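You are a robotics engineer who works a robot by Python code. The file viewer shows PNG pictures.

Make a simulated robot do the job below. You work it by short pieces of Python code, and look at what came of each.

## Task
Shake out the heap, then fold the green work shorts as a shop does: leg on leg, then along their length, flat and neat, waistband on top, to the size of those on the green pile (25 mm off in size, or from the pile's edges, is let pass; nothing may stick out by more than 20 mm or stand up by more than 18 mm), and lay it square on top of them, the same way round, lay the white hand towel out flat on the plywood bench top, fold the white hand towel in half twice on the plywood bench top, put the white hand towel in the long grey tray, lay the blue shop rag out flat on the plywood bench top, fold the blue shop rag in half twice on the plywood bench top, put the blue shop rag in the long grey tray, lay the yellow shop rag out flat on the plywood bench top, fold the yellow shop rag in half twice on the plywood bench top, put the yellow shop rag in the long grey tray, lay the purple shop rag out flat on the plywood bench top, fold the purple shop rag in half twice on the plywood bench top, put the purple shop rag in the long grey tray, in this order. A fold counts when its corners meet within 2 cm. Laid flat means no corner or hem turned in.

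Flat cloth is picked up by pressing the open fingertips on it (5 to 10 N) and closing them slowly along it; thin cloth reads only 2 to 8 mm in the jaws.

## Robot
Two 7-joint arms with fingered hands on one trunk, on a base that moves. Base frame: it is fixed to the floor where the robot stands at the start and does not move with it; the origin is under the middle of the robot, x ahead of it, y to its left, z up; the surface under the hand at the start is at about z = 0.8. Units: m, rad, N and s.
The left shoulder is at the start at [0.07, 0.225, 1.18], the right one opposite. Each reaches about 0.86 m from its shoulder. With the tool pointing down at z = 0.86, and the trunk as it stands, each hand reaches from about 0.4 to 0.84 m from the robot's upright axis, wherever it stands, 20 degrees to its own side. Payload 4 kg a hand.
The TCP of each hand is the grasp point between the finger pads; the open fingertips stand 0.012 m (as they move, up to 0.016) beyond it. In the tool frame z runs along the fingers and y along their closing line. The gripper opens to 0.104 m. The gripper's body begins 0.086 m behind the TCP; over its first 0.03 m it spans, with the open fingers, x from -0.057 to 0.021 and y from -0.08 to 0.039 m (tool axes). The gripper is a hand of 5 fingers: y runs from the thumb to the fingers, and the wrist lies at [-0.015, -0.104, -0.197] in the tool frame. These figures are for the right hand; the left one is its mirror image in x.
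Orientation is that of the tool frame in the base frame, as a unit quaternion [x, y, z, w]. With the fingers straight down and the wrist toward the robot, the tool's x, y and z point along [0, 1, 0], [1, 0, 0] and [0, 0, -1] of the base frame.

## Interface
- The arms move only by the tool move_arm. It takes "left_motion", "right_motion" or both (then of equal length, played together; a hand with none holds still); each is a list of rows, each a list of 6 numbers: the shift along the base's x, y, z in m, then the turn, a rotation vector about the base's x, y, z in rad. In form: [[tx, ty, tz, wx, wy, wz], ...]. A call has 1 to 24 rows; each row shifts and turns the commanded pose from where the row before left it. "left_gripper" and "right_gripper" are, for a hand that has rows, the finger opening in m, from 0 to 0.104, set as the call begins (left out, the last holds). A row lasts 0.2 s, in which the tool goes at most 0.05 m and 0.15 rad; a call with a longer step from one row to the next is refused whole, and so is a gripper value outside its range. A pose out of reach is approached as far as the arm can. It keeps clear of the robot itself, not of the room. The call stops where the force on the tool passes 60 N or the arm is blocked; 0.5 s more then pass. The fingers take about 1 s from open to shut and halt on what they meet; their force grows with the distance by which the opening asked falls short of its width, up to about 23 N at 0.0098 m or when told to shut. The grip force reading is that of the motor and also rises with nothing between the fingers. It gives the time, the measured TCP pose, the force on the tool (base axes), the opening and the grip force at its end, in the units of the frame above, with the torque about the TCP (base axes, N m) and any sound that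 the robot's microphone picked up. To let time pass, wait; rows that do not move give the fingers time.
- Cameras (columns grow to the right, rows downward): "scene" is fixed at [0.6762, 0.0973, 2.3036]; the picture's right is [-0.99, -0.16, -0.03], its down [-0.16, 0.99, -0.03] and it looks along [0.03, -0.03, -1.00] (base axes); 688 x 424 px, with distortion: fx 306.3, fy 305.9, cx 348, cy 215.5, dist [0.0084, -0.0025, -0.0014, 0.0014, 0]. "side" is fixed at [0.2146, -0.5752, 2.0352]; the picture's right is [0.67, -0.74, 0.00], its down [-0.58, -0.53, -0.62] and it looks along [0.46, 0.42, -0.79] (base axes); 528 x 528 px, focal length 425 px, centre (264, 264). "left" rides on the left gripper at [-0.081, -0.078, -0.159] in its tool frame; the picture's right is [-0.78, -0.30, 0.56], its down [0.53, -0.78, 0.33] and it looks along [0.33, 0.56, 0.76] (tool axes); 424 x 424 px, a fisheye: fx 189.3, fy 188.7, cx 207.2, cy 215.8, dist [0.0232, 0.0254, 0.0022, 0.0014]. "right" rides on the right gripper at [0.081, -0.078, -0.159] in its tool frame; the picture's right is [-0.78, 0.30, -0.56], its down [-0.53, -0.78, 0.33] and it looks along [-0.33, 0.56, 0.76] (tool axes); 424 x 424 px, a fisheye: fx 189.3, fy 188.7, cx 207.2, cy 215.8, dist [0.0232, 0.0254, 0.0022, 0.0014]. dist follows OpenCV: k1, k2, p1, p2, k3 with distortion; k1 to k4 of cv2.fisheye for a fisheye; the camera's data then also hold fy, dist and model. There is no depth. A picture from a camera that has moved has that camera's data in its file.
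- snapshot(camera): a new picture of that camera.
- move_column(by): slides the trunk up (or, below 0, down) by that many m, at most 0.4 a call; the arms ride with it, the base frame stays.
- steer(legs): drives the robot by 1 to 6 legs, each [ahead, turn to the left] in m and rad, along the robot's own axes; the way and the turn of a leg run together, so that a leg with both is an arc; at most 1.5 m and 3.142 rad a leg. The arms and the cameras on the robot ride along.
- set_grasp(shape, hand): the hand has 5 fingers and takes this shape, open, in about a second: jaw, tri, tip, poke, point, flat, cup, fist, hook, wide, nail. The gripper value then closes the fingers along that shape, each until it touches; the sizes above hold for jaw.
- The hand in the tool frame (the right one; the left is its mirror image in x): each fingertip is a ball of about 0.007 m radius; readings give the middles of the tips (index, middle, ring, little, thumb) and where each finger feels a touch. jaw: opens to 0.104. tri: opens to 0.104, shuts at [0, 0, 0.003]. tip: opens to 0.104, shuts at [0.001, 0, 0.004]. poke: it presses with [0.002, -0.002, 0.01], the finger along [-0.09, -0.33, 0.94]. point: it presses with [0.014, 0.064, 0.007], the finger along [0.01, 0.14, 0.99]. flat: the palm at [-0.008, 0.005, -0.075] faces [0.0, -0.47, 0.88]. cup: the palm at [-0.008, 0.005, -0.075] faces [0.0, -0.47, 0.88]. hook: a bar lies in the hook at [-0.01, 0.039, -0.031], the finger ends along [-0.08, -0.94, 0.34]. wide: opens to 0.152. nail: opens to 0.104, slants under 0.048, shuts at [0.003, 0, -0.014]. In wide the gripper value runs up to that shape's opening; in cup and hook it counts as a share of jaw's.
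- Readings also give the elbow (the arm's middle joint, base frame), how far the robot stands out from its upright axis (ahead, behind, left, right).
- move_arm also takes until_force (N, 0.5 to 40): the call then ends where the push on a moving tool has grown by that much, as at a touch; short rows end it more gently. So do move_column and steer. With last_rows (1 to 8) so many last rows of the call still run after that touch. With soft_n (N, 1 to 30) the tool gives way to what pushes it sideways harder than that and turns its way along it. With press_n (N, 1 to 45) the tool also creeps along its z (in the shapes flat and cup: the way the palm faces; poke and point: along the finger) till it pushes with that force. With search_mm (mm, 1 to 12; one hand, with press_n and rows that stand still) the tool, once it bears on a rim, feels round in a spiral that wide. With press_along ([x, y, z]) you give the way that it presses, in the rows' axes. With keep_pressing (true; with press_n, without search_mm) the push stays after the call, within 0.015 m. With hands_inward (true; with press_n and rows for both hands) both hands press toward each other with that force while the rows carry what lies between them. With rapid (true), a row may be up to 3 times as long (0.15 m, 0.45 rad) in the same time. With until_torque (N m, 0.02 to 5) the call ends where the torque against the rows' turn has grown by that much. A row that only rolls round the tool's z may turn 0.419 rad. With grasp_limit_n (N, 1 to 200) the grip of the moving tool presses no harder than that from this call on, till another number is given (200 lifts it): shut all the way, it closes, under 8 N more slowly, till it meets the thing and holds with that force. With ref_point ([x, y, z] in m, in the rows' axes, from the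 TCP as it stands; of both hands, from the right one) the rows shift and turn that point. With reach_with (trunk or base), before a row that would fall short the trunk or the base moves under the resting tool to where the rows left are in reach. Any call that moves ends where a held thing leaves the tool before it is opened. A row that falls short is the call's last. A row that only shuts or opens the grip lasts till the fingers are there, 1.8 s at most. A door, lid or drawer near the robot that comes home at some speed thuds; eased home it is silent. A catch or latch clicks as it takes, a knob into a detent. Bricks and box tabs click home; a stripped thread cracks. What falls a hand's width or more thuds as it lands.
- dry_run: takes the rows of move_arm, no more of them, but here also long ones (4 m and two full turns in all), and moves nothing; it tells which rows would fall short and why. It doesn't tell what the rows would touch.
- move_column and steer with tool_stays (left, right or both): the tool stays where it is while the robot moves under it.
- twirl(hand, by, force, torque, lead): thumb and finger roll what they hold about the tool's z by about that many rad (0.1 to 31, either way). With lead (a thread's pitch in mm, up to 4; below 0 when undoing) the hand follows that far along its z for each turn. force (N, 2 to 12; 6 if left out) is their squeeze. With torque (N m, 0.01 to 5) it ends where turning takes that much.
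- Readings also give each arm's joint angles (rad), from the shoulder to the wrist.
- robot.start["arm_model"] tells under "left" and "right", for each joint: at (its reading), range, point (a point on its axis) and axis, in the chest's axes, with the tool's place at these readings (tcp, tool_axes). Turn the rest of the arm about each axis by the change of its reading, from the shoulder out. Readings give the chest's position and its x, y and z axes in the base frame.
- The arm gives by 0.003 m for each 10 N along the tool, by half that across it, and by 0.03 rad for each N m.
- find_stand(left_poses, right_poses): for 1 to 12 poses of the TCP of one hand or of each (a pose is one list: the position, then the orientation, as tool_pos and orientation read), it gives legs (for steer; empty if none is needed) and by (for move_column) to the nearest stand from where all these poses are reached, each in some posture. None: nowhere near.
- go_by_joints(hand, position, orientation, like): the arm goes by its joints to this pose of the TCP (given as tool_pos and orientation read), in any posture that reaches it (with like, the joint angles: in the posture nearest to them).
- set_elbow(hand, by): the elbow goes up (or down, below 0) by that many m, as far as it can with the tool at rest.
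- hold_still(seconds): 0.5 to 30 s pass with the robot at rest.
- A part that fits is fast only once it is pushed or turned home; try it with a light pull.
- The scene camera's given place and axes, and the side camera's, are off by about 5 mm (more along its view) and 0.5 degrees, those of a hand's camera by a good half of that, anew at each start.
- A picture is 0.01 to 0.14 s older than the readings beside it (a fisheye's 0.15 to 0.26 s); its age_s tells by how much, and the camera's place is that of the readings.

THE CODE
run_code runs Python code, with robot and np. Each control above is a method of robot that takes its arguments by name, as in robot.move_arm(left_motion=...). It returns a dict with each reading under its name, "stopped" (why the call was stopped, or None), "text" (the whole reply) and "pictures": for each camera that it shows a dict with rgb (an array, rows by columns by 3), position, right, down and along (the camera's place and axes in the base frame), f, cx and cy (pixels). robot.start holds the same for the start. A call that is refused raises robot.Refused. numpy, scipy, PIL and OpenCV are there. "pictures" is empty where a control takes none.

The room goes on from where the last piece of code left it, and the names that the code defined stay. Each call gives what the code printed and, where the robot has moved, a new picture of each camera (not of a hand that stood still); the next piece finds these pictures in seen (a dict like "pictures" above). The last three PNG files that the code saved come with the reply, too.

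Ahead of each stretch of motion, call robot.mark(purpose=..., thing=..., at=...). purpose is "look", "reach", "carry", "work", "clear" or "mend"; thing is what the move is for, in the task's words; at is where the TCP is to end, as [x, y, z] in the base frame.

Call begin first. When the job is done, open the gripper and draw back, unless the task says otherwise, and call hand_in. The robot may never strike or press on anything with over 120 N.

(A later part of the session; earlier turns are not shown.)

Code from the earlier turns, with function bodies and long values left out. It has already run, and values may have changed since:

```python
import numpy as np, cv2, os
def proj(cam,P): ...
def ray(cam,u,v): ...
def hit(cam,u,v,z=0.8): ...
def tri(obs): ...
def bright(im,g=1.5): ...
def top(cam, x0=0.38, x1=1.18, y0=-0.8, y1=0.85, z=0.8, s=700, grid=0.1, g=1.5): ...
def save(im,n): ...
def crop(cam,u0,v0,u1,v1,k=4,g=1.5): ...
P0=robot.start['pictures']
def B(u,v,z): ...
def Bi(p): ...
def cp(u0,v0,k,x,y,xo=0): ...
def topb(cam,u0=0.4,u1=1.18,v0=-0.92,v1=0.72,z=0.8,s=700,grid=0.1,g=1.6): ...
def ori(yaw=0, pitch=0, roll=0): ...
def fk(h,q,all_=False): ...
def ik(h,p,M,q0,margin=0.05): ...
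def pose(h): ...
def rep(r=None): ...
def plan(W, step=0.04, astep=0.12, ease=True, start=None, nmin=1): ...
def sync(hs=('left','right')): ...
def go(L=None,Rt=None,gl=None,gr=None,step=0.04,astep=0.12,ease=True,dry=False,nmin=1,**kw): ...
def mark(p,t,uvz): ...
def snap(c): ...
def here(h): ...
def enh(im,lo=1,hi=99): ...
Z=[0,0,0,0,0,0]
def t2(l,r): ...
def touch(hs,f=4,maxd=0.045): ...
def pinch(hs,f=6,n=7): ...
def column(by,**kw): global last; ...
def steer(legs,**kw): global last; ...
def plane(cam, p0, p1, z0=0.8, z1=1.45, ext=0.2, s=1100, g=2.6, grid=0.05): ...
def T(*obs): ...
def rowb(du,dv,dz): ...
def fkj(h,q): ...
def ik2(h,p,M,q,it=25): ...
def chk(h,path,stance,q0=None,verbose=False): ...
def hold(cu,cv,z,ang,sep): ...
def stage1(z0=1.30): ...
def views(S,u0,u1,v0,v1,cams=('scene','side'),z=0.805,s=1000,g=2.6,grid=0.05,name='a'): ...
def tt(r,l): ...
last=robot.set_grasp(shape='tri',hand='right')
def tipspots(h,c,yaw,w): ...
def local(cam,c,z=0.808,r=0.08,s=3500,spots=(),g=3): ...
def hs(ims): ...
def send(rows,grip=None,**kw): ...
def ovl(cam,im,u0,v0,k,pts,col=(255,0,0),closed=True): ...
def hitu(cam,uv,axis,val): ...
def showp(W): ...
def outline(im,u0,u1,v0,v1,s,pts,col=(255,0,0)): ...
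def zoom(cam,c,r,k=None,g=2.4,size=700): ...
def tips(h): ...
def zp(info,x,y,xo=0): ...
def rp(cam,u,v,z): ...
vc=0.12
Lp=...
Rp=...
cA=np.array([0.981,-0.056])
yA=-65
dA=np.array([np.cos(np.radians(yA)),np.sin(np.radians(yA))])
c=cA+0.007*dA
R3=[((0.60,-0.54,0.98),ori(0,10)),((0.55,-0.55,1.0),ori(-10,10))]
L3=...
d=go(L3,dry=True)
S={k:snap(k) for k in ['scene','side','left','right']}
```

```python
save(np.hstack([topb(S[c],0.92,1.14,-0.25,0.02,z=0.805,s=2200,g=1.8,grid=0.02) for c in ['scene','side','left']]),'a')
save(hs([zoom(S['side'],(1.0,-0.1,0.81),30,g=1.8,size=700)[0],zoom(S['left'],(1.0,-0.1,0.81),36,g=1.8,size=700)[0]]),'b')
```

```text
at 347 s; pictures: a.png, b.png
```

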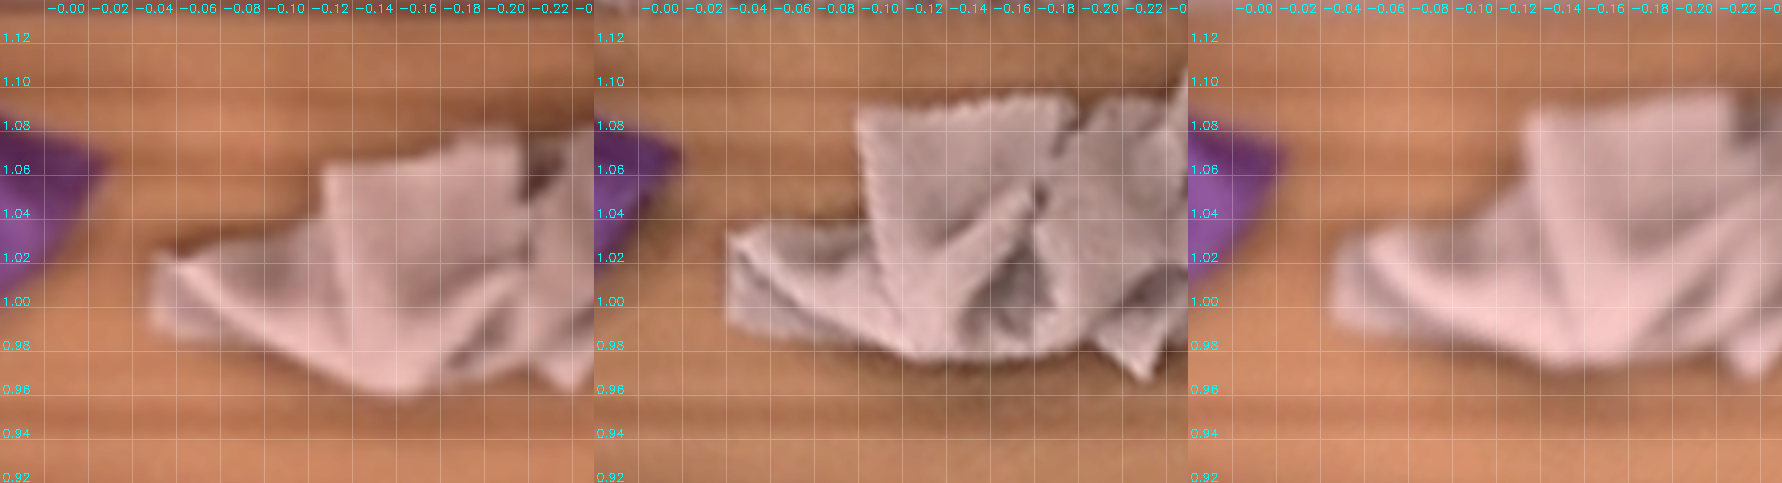

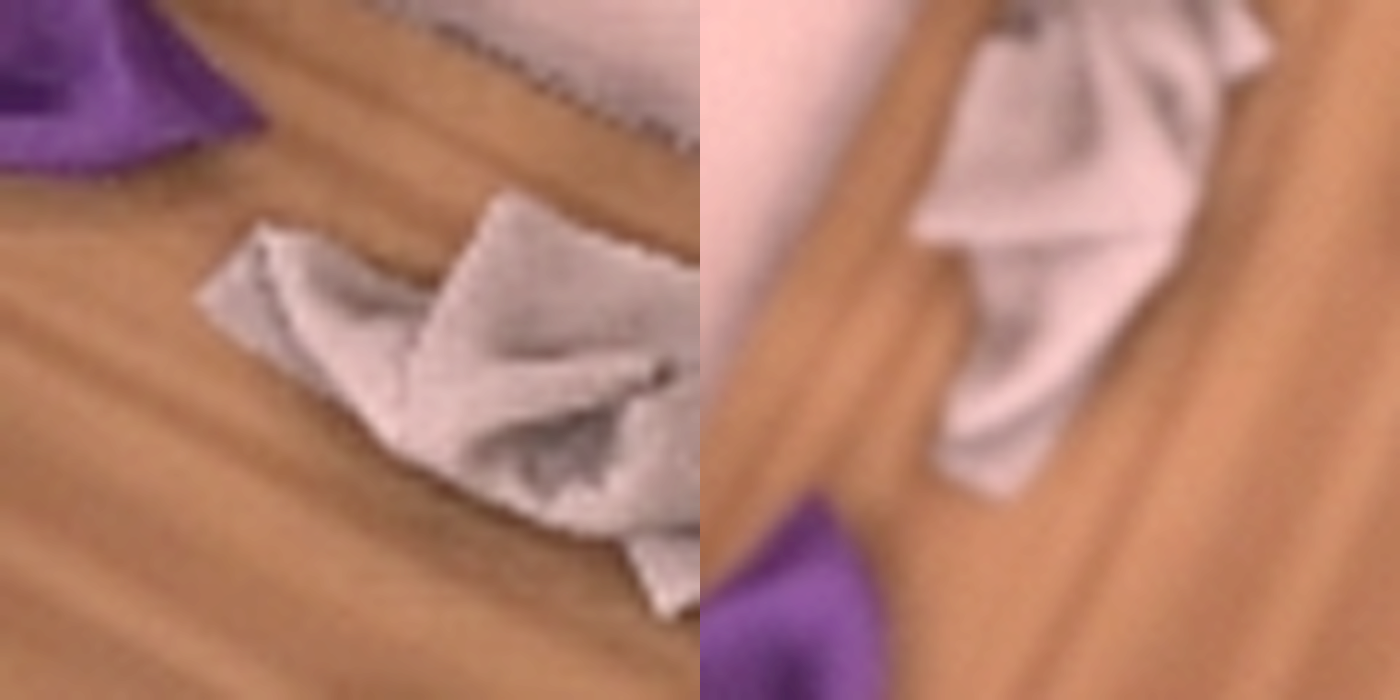

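```python
def Fz(h): return last[h+'_contact_force'][2]
def pinch2(hs_,f=6,w=None,n=5):
    if isinstance(hs_,str): hs_=[hs_]
    for i in range(3):
        send({h:[Z]*3 for h in hs_},press_n=f)
        mf={h:(last.get(h+'_mean force') or last[h+'_contact_force'])[2] for h in hs_}
        zz={h:round(float(Bi(last[h+'_tool_pos'])[2]),4) for h in hs_}
        print(' press',zz,mf,{h:Fz(h) for h in hs_})
        if all(max(mf[h],Fz(h))>0.65*f for h in hs_): break
    send({h:[Z]*n for h in hs_},{h:0.0 for h in hs_},press_n=f)
    print(' shut',{h:(round(float(Bi(last[h+'_tool_pos'])[2]),4),last[h+'_width'],last[h+'_finger_force'],last.get(h+'_mean force'),Fz(h)) for h in hs_})
c=np.array([0.995,-0.05]);yA=-80
mark('mend','white hand towel',(c[0],c[1],0.812))
L3=[((0.94,-0.02,0.98),ori(-70,10)),((c[0],c[1],0.845),ori(yA,0))]
go(L3,None,0.035,step=0.045);rep()
S={k:snap(k) for k in ['left']}
save(hs([local(S['left'],c,z=0.805,r=0.09,spots=tipspots('left',c,yA,0.035),g=1.8),crop(S['left'],100,120,310,330,3,g=1.8)]),'a')
```

```text
t 350.6 stopped None base [0.2249, -0.003, -0.467] chest z 1.2483
  left uvz [ 0.9992 -0.0512  0.846 ] yaw -80 z [-0.    0.01 -1.  ] F [0.2, -0.3, -0.1] w 0.0339 g 0.1 q [ 1.    0.73 -0.9   0.57  1.74 -1.08 -1.25] el [0.71 0.14 1.12]
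  right uvz [ 0.55   -0.5495  0.9996] yaw -10 z [ 0.17 -0.03 -0.98] F [-1.1, -0.3, -0.5] w 0.0324 g 0.1 q [ 0.93  1.06 -1.01  1.95  0.96 -0.9   0.45] el [ 0.1  -0.57  1.15]
at 351 s; pictures: scene, left, side, a.png
```

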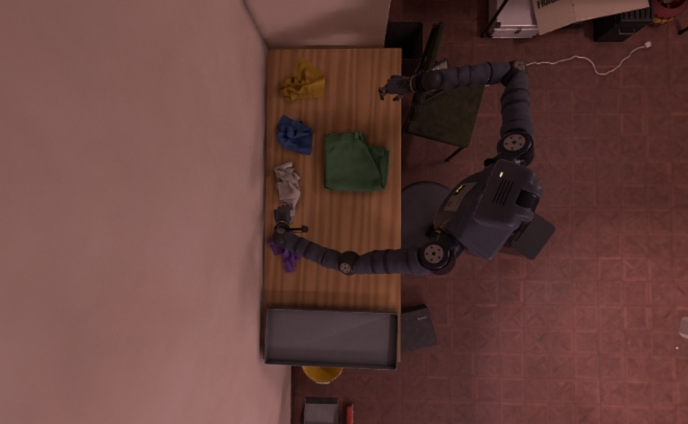

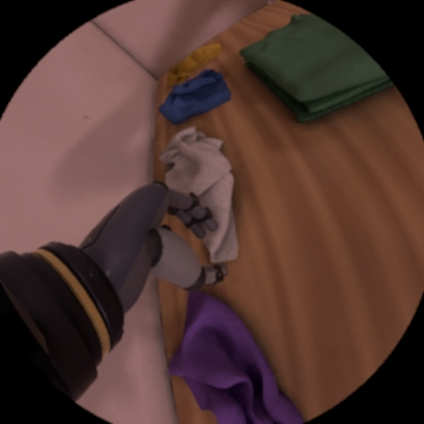

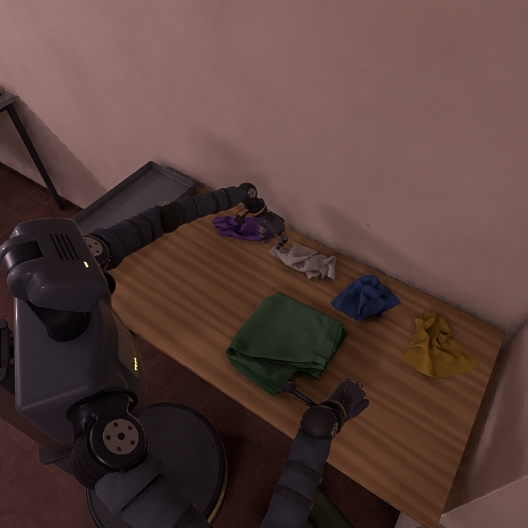

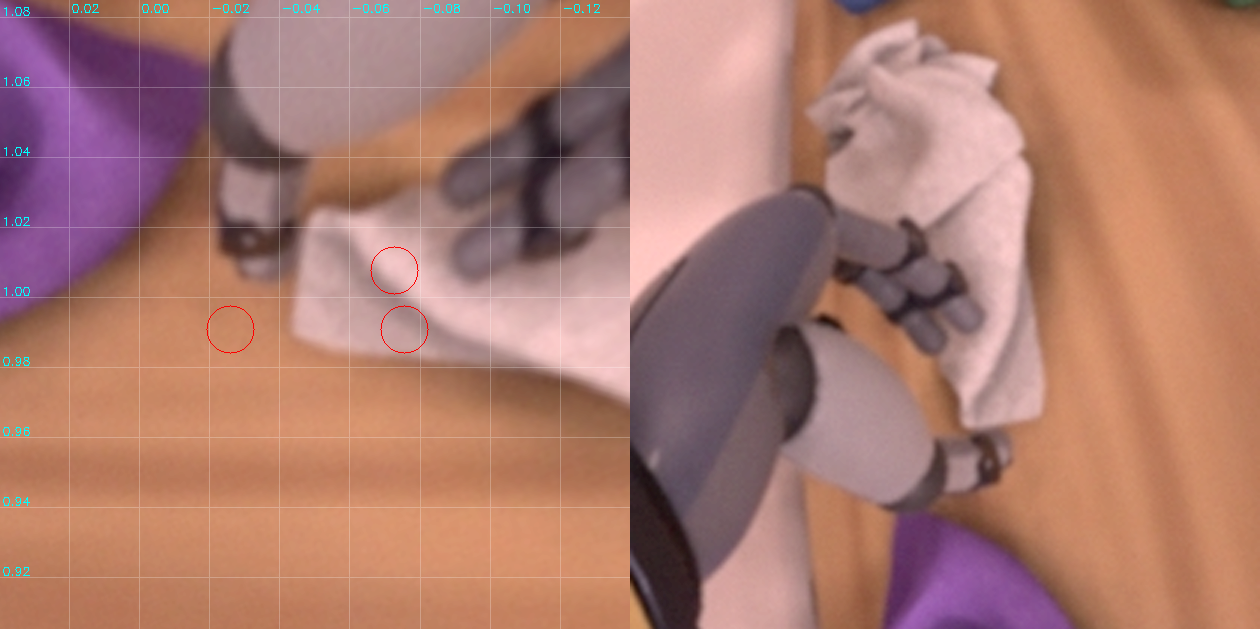

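```python
go([((0.9945,-0.0435,0.822),ori(-84))],step=0.02)
touch('left',f=3,maxd=0.02);print(last['stopped'],Bi(last['left_tool_pos']).round(4));pinch2('left',f=6)
go([((0.992,-0.048,0.865),None)],step=0.02);rep()
S={k:snap(k) for k in ['left','side']}
save(hs([zoom(S['side'],(1.0,-0.1,0.83),36,g=1.8,size=630)[0],crop(S['left'],100,120,310,330,3,g=1.8)]),'a')
```

```text
stopped in row 4 (left hand): the force on the tool changed by as much as was asked; the commanded pose now lies on the row's line, as far along as the tool got [ 0.9931 -0.0411  0.8134]
 press {'left': 0.8129} {'left': 4.0} {'left': 4.6}
 shut {'left': (0.8127, 0.0001, 22.7, [0.22, -0.85, 4.96], 3.8)}
t 357.3 stopped None base [0.2249, -0.003, -0.467] chest z 1.2474
  left uvz [ 0.9933 -0.048   0.8598] yaw -84 z [ 0.    0.01 -1.  ] F [0.6, 0.6, 0.4] w 0.0001 g 23.2 q [ 1.    0.75 -0.87  0.62  1.72 -1.14 -1.27] el [0.71 0.15 1.12]
  right uvz [ 0.55   -0.5486  0.9987] yaw -10 z [ 0.17 -0.03 -0.98] F [-0.2, -0.1, 0.6] w 0.0324 g 0.1 q [ 0.93  1.06 -1.01  1.95  0.96 -0.9   0.45] el [ 0.1  -0.57  1.15]
at 357 s; pictures: scene, left, side, a.png
```

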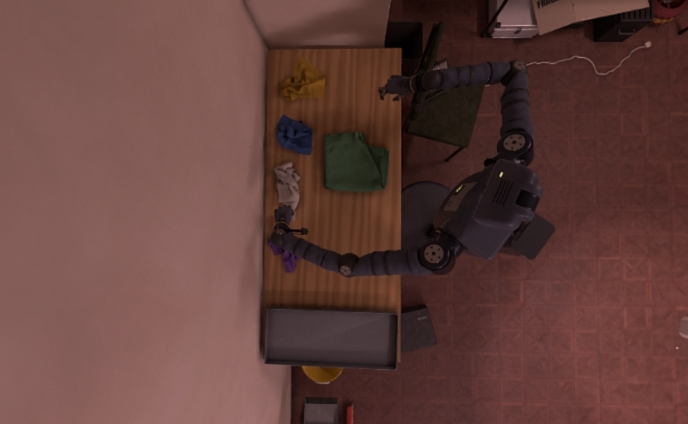

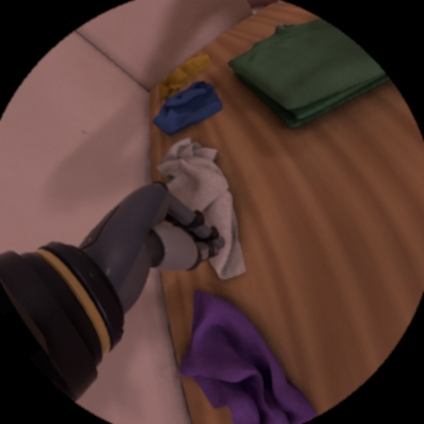

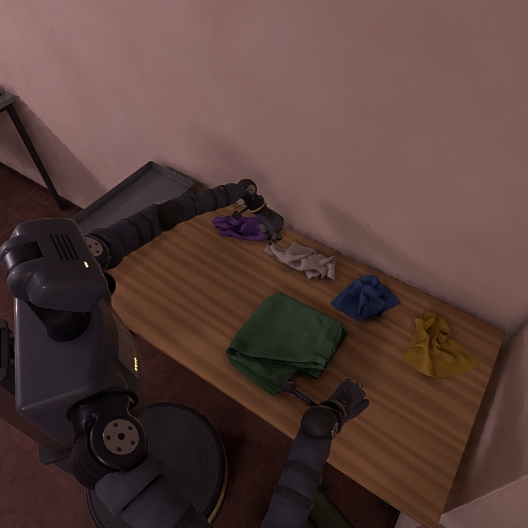

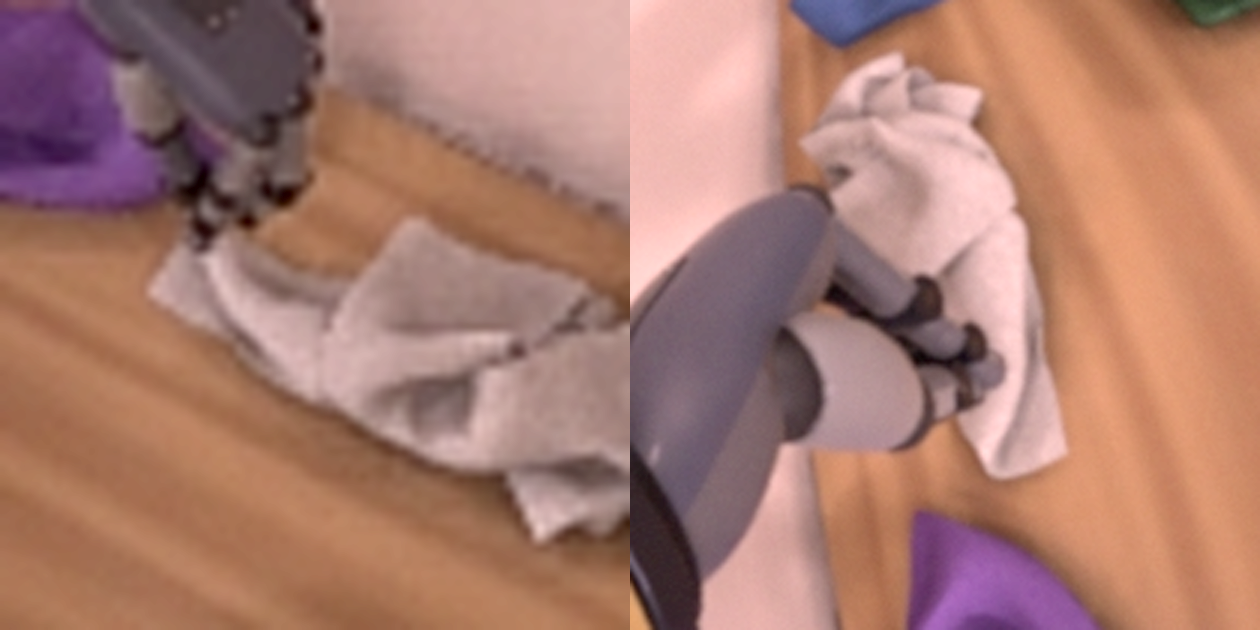

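```python
S['scene']=snap('scene')
save(hs([local(S[k],(1.0,-0.05),z=0.804,r=0.08,g=1.8) for k in ['left','side','scene']]),'a')
print(np.round(last['left_fingertips'],4))
```

```text
[[-0.0084  0.0017  0.0046]
 [ 0.0095  0.0025  0.004 ]
 [ 0.0251 -0.0054 -0.0613]
 [ 0.0362 -0.0063 -0.0664]
 [ 0.0003 -0.0013  0.0019]]
at 359 s; pictures: a.png
```

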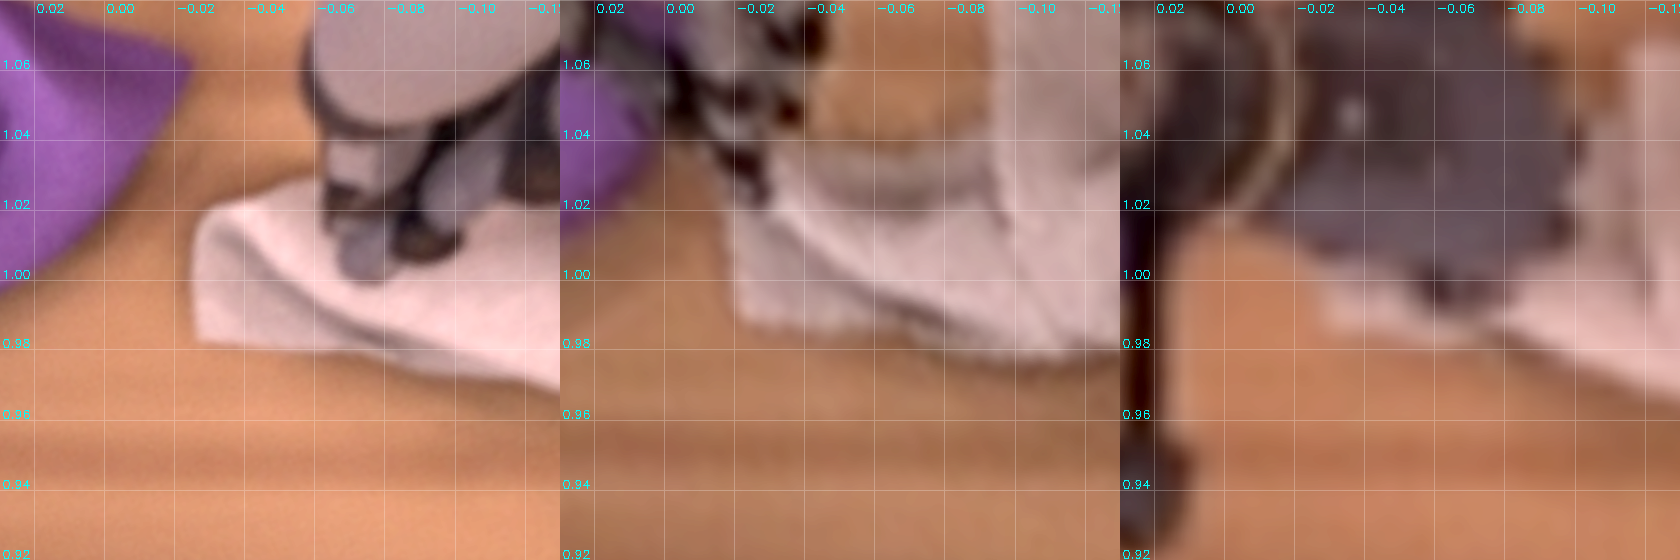

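```python
go([((0.9925,-0.0585,0.845),ori(-88,5))],None,0.035,step=0.012,nmin=4)
go([((0.9925,-0.0585,0.822),None)],step=0.02);print(tips('left').round(4))
touch('left',f=3,maxd=0.02);pinch2('left',f=6);print(tips('left').round(4))
go([((0.99,-0.062,0.865),None)],step=0.02);rep()
S={k:snap(k) for k in ['left','side']}
save(hs([zoom(S['side'],(1.0,-0.1,0.83),36,g=1.8,size=630)[0],crop(S['left'],100,120,310,330,3,g=1.8)]),'a')
```

```text
[[ 0.9838 -0.0841  0.8258]
 [ 1.0021 -0.0826  0.8245]
 [ 1.0164 -0.0458  0.8818]
 [ 1.0266 -0.0438  0.8882]
 [ 0.9912 -0.0336  0.8212]]
 press {'left': 0.8184} {'left': 0.33} {'left': 0.3}
 press {'left': 0.8149} {'left': 0.01} {'left': 0.8}
 press {'left': 0.814} {'left': 1.89} {'left': 3.6}
 shut {'left': (0.8144, 0.0, 11.7, [-0.3, 0.92, 5.76], 5.5)}
[[ 0.9758 -0.0641  0.8115]
 [ 0.9939 -0.0647  0.8099]
 [ 1.0101 -0.0502  0.869 ]
 [ 1.0204 -0.0483  0.8754]
 [ 0.9863 -0.0564  0.8096]]
t 370.3 stopped None base [0.2249, -0.003, -0.467] chest z 1.2464
  left uvz [ 0.9898 -0.0584  0.863 ] yaw -88 z [ 0.01 -0.08 -1.  ] F [-0.4, 0.5, -0.4] w 0.0 g 23.0 q [ 1.    0.72 -0.84  0.55  1.81 -1.18 -1.42] el [0.71 0.14 1.12]
  right uvz [ 0.5494 -0.5493  0.9987] yaw -10 z [ 0.17 -0.03 -0.98] F [-0.4, 0.1, 0.3] w 0.0324 g 0.0 q [ 0.94  1.06 -1.01  1.95  0.96 -0.9   0.45] el [ 0.1  -0.57  1.15]
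at 371 s; pictures: scene, left, side, a.png
```

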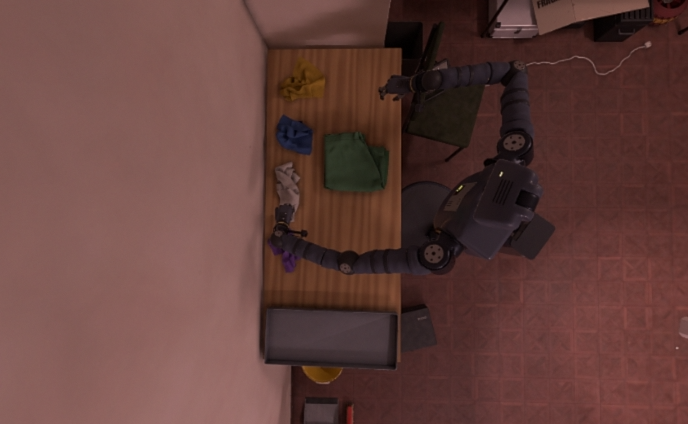

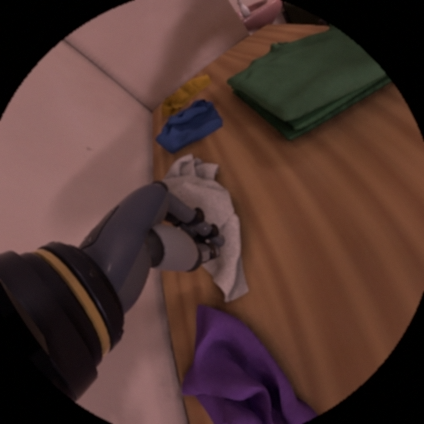

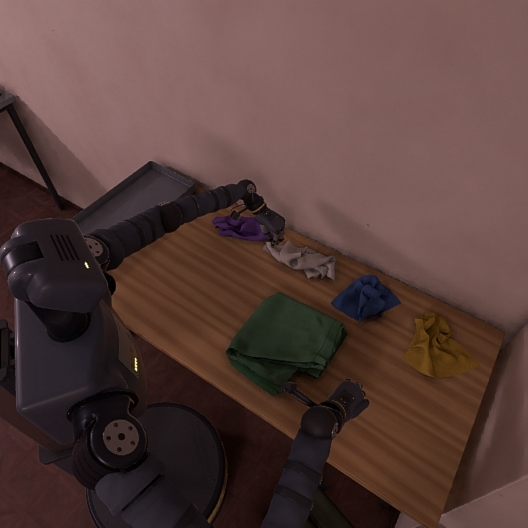

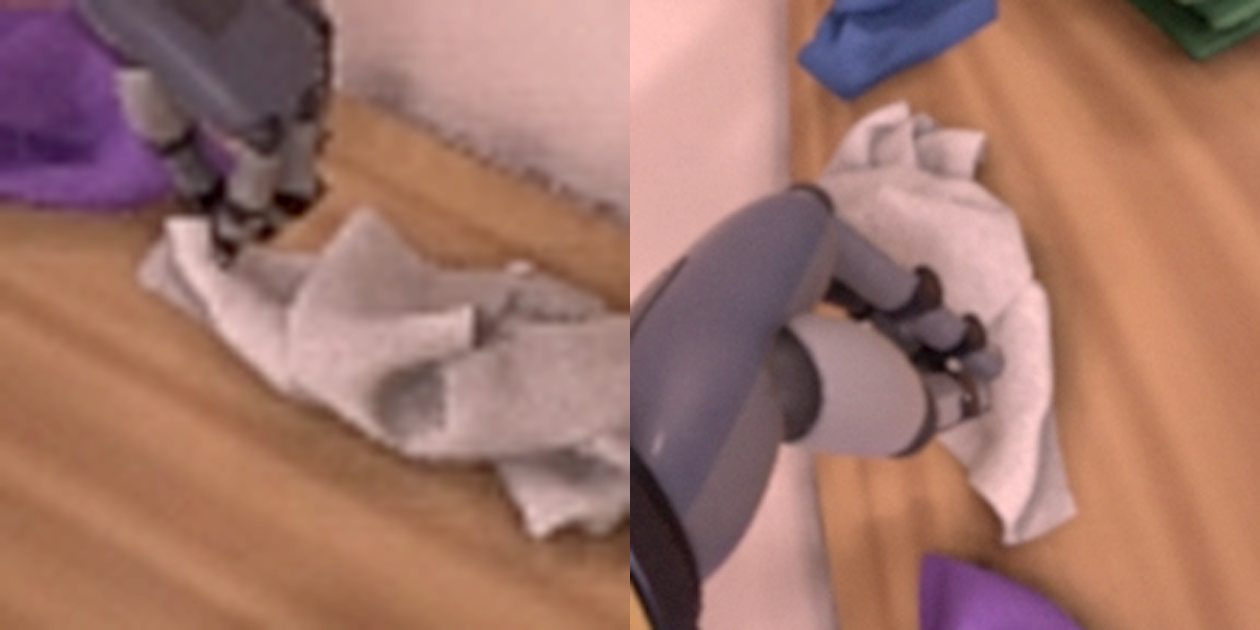

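```python
S['scene']=snap('scene')
save(hs([local(S[k],(1.0,-0.05),z=0.804,r=0.08,g=1.8) for k in ['left','side','scene']]),'a')
print(list(last.keys()))
```

```text
['stopped', 'text', 't', 'left_tool_pos', 'left_orientation', 'left_contact_force', 'left_ft_torque', 'left_width', 'left_finger_force', 'left_shape', 'left_fingertips', 'left_joint angles', 'left_elbow', 'right_tool_pos', 'right_orientation', 'right_contact_force', 'right_ft_torque', 'right_width', 'right_finger_force', 'right_shape', 'right_fingertips', 'right_joint angles', 'right_elbow', "left joints allow a turn about the tool's z of", 'trunk travel left (down, up)', 'robot x, y, heading', 'stands out', 'chest position', 'chest axes', 'pictures']
at 373 s; pictures: a.png
```

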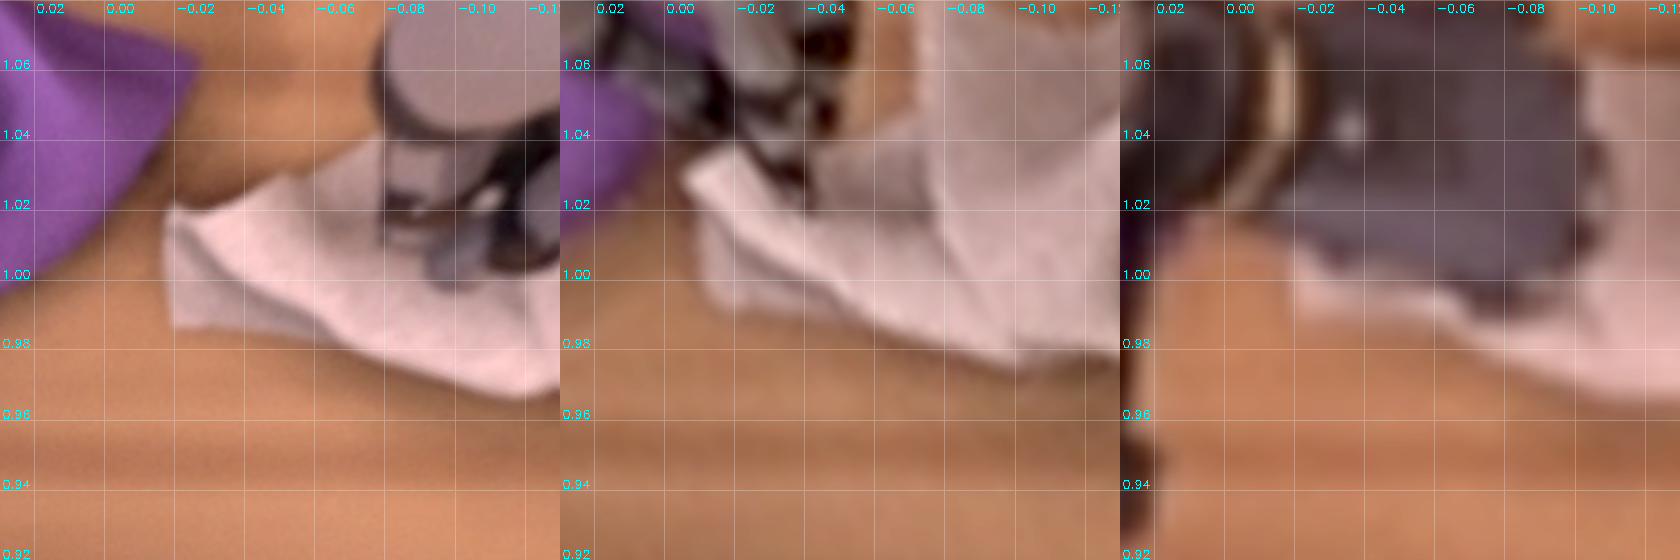

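```python
yA=-22;c=np.array([1.002,-0.036])
go([((1.0,-0.042,0.862),ori(-50,3)),((c[0],c[1],0.845),ori(yA,3))],None,0.042,step=0.02);print(tips('left').round(4))
S={k:snap(k) for k in ['left']}
save(hs([local(S['left'],c,z=0.805,r=0.09,spots=[t[:2] for t in tips('left')[[0,1,4]]],g=1.8),crop(S['left'],100,120,310,330,3,g=1.8)]),'a')
```

```text
[[ 1.0236 -0.0565  0.8427]
 [ 1.0301 -0.0408  0.8419]
 [ 1.0013 -0.011   0.8996]
 [ 1.0041  0.      0.907 ]
 [ 0.9736 -0.0269  0.8407]]
at 376 s; pictures: scene, left, side, a.png
```

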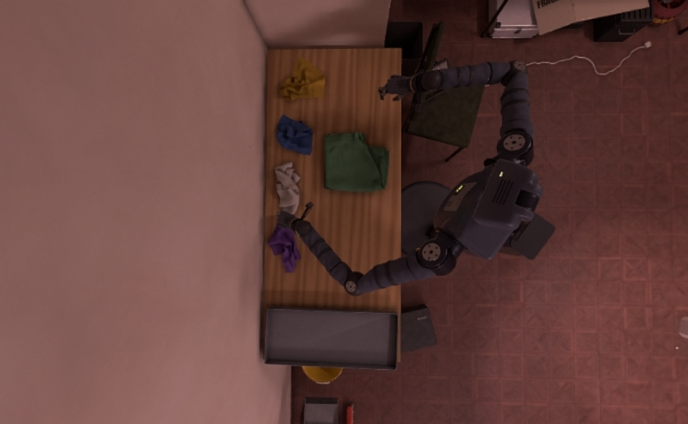

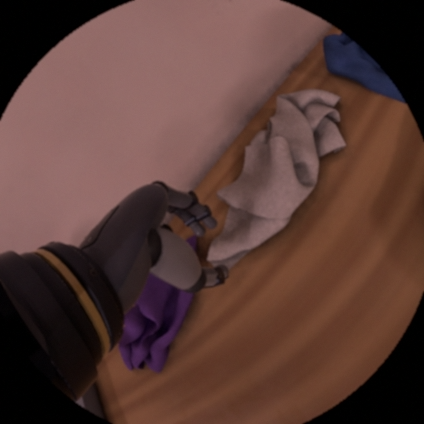

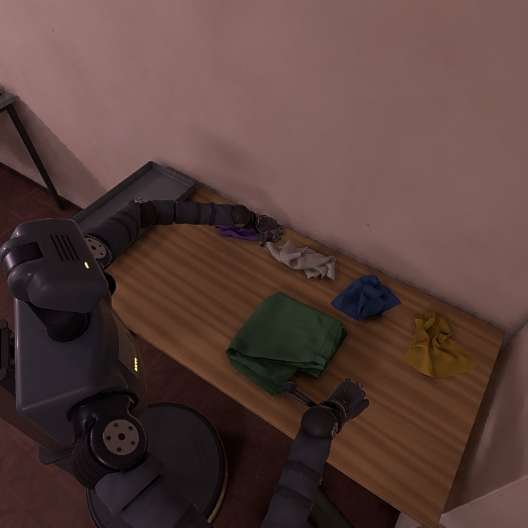

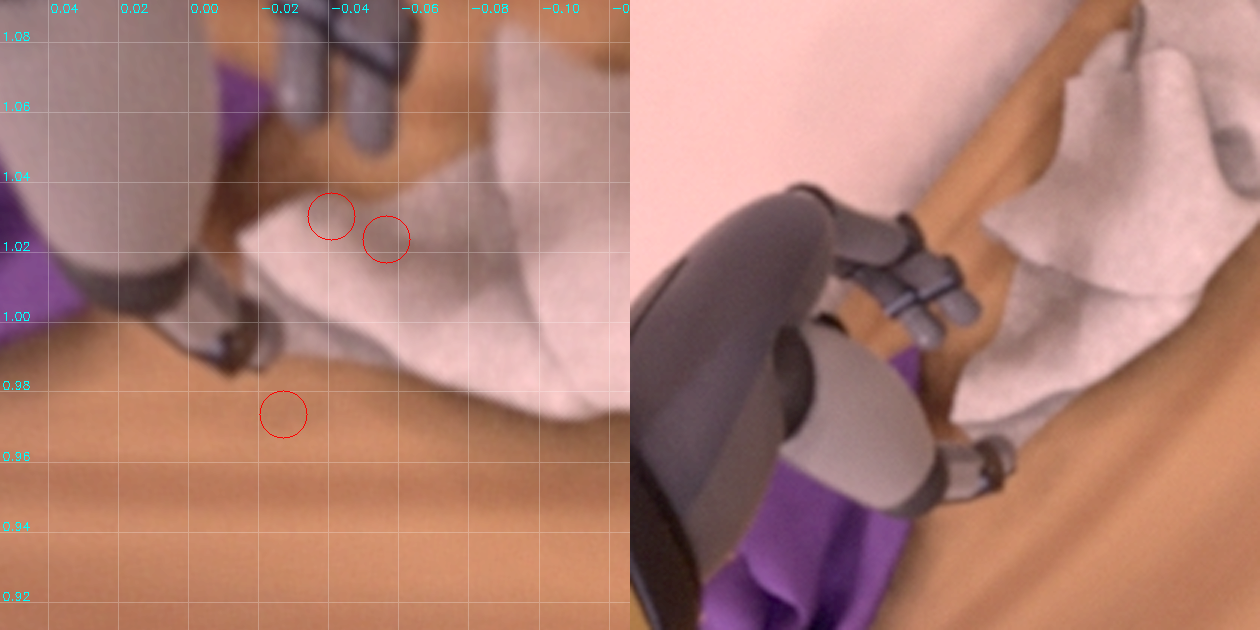

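```python
def pinch2(hs_,f=6,n=5):
    if isinstance(hs_,str): hs_=[hs_]
    for i in range(3):
        send({h:[Z]*(4 if i==0 else 3) for h in hs_},press_n=f)
        mf={h:(last.get(h+'_mean force') or last[h+'_contact_force'])[2] for h in hs_}
        zz={h:round(float(Bi(last[h+'_tool_pos'])[2]),4) for h in hs_}
        print(' press',zz,mf,{h:Fz(h) for h in hs_},'tq',{h:round(float(pose(h)[1].inv().apply(last[h+'_ft_torque'])[0]),3) for h in hs_},{h:tips(h)[[0,1,4],2].round(4).tolist() for h in hs_})
        if all(max(mf[h],Fz(h))>0.6*f for h in hs_): break
    send({h:[Z]*n for h in hs_},{h:0.0 for h in hs_},press_n=f)
    print(' shut',{h:(round(float(Bi(last[h+'_tool_pos'])[2]),4),last[h+'_width'],last[h+'_finger_force'],last.get(h+'_mean force'),Fz(h)) for h in hs_})
go([((1.004,-0.033,0.8155),None)],step=0.015)
pinch2('left',f=6)
go([((1.0,-0.038,0.865),None)],step=0.02);rep()
S={k:snap(k) for k in ['left','side']}
save(hs([zoom(S['side'],(1.0,-0.1,0.83),36,g=1.8,size=630)[0],crop(S['left'],100,120,310,330,3,g=1.8)]),'a')
```

```text
press {'left': 0.8136} {'left': 3.96} {'left': 5.9} tq {'left': 0.224} {'left': [0.8113, 0.8105, 0.8093]}
 shut {'left': (0.8125, 0.0001, 23.1, [0.06, 0.05, 5.52], 6.8)}
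t 381.3 stopped None base [0.2249, -0.003, -0.467] chest z 1.2456
  left uvz [ 1.0006 -0.0358  0.8627] yaw -22 z [ 0.04 -0.02 -1.  ] F [0.0, -0.1, 0.2] w 0.0001 g 23.5 q [ 0.81  0.97 -0.98  1.27  0.8  -0.79  0.65] el [0.68 0.23 1.12]
  right uvz [ 0.548  -0.5484  0.9992] yaw -10 z [ 0.18 -0.03 -0.98] F [0.2, 0.6, -0.4] w 0.0324 g 0.1 q [ 0.94  1.06 -1.01  1.95  0.96 -0.9   0.45] el [ 0.1  -0.57  1.15]
at 381 s; pictures: scene, left, side, a.png
```

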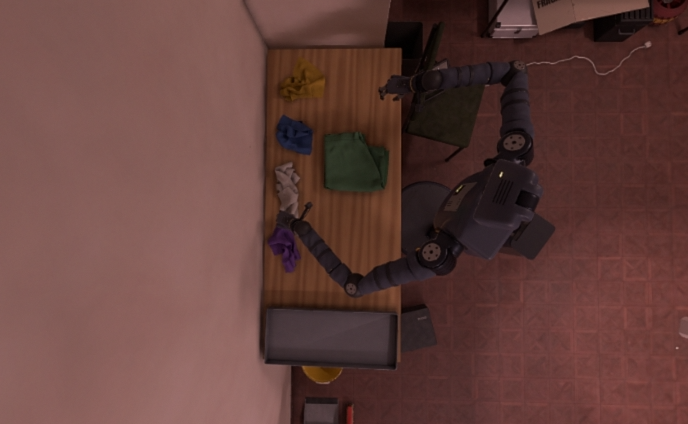

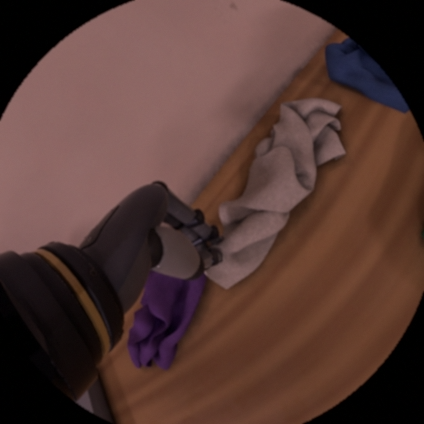

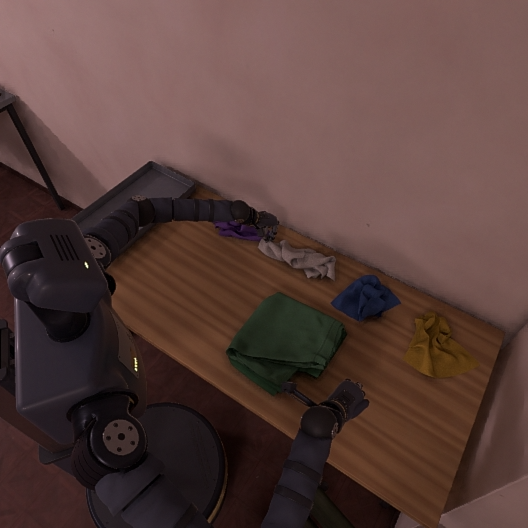

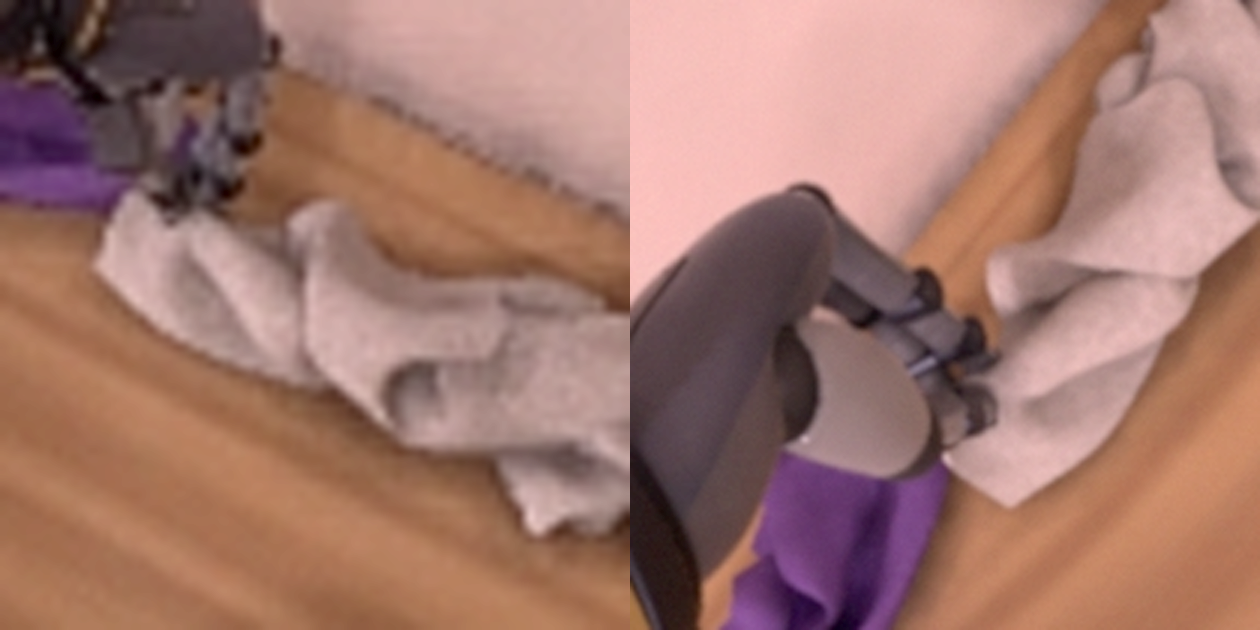

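```python
mark('carry','white hand towel',(0.82,0.05,1.28))
L3=[((0.97,-0.08,1.0),ori(-30,12)),((0.92,-0.07,1.18),ori(-35,22)),((0.82,0.05,1.28),ori(-40,28))]
d=go(L3,dry=True)
if 'every row' in d['text']:
    go(L3);rep()
S={k:snap(k) for k in ['scene','side','left','right']}
save(hs([zoom(S['side'],(0.82,0.05,1.05),110,g=1.8,size=760)[0],zoom(S['left'],(0.82,0.05,1.1),110,g=1.8,size=760)[0]]),'a')
```

```text
dry 14 every row is in reach
left fingertips at the last pose, as now bent (base frame): [[0.802, 0.162, 1.276], [0.809, 0.178, 1.275], [0.787, 0.21, 1.334], [0.79, 0.222, 1.338], [0.797, 0.175, 1.272]]
t 384.7 stopped None base [0.225, -0.0031, -0.467] chest z 1.2458
  left uvz [0.8186 0.0494 1.2788] yaw -40 z [ 0.36 -0.29 -0.88] F [0.1, -0.4, -0.2] w 0.0001 g 22.8 q [ 1.23  1.92 -0.73  2.18  1.6  -0.84  0.39] el [0.51 0.41 1.29]
  right uvz [ 0.5485 -0.5486  0.9988] yaw -10 z [ 0.17 -0.03 -0.98] F [0.4, 0.2, 0.0] w 0.0324 g 0.0 q [ 0.94  1.06 -1.01  1.95  0.96 -0.9   0.45] el [ 0.1  -0.57  1.15]
at 385 s; pictures: scene, left, side, a.png
```

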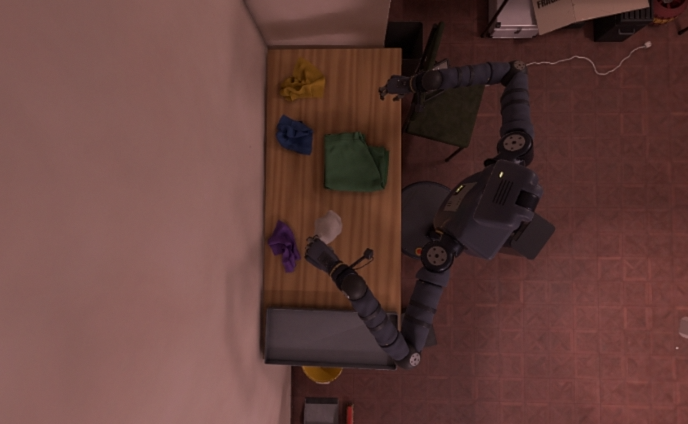

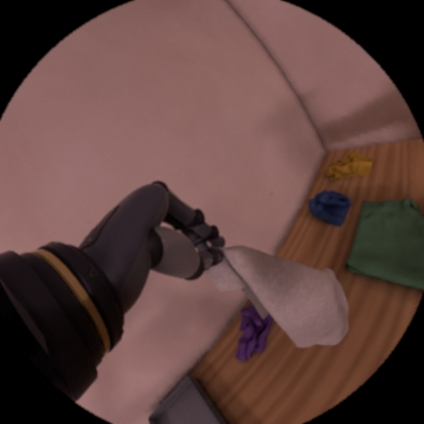

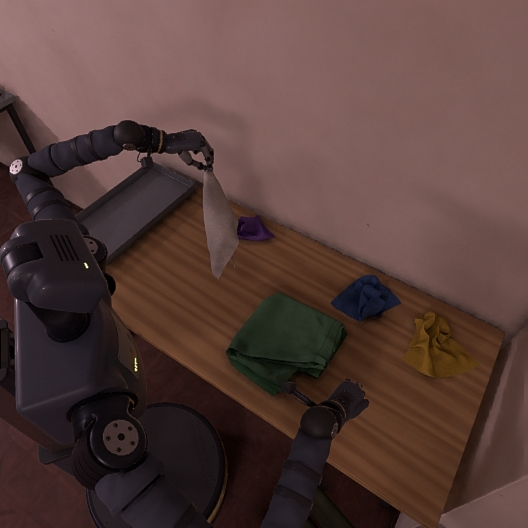

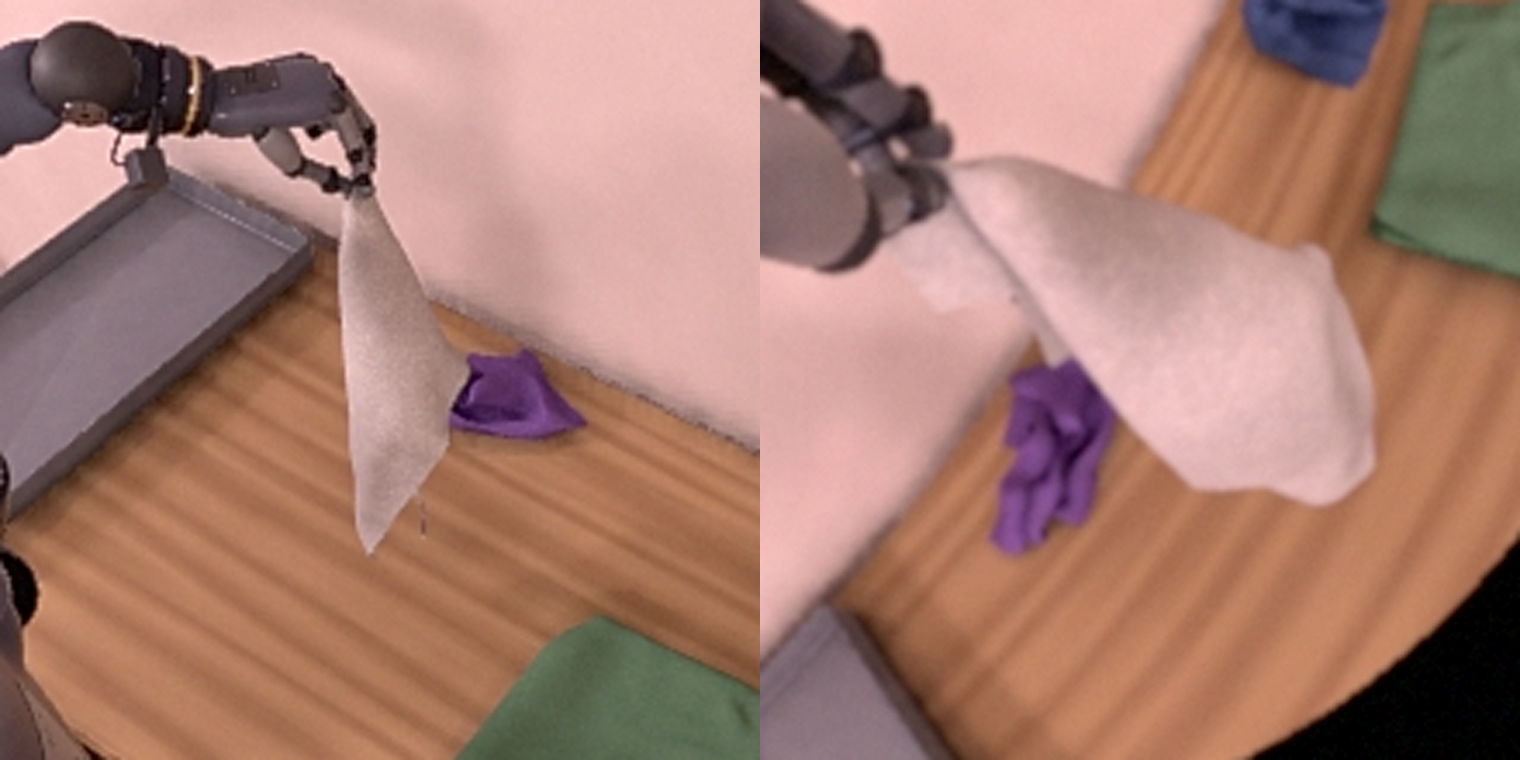

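```python
pa,pb=B(0.82-0.03,0.05+0.045,0),B(0.82+0.03,0.05-0.045,0)
def vplane(cam,c,z0=0.8,z1=1.32,ext=0.15,s=1500,g=1.8):
    d=B(c[0],c[1],0)-cam['position'];d[2]=0;d/=np.linalg.norm(d);r=np.array([d[1],-d[0],0]);p=B(c[0],c[1],0)
    return plane(cam,p-0.0005*r,p+0.0005*r,z0,z1,ext,s,g)
save(hs([vplane(S['side'],(0.82,0.05)),vplane(S['right'],(0.82,0.05)),zoom(S['scene'],(0.82,0.05,1.05),30,g=1.8,size=780)[0]]),'a')
```

```text
at 385 s; pictures: a.png
```

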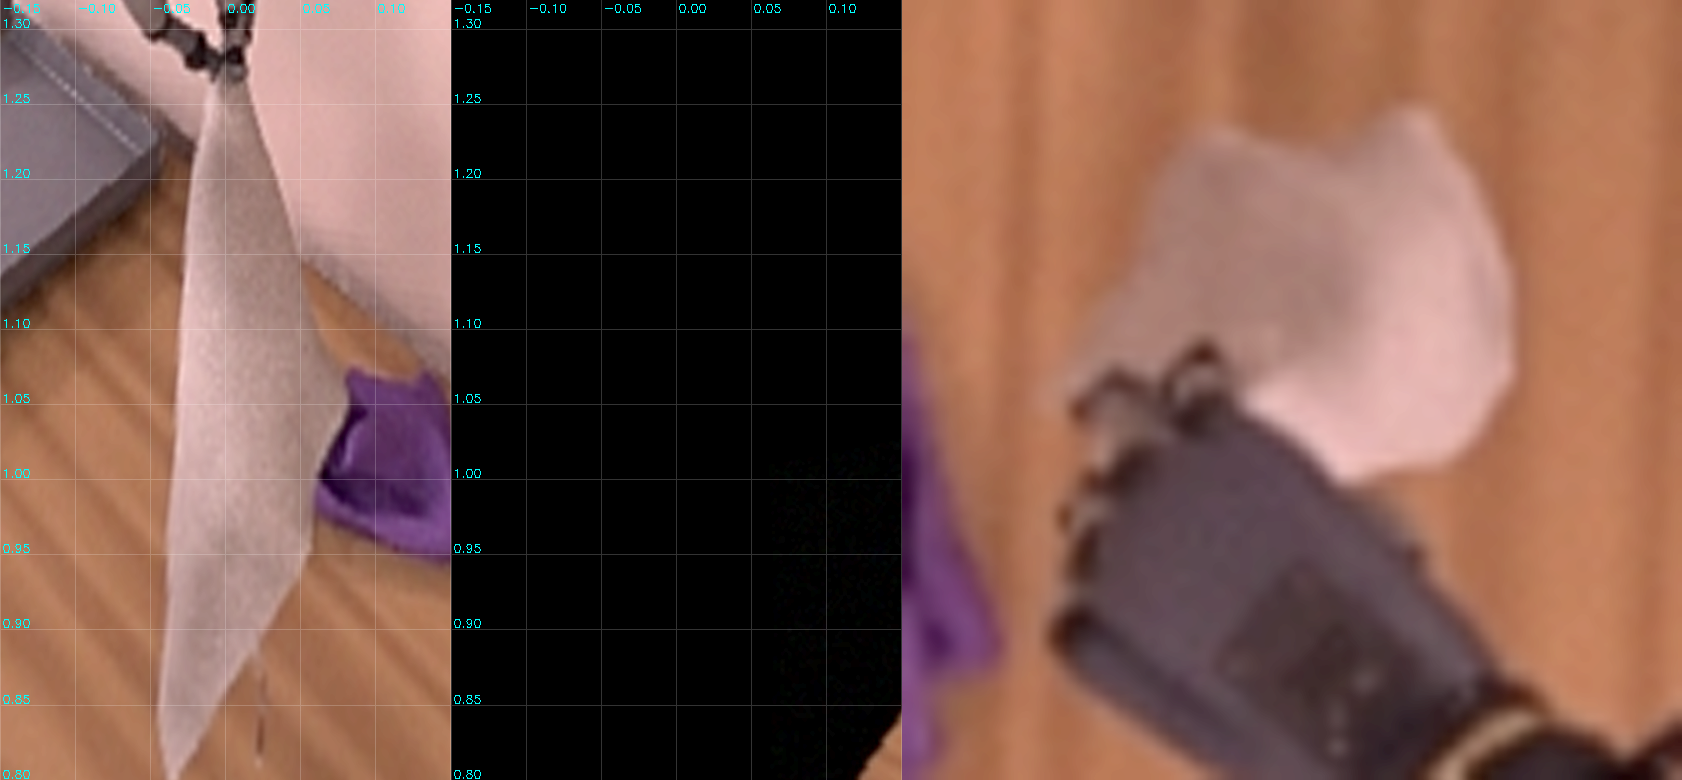

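```python
save(np.hstack([topb(X['scene'],-0.7,0.7,-0.9,0.9,z=0.05,s=500,g=2.2,grid=0.1) for X in [P0,S]]),'a')
```

```text
at 385 s; pictures: a.png
```

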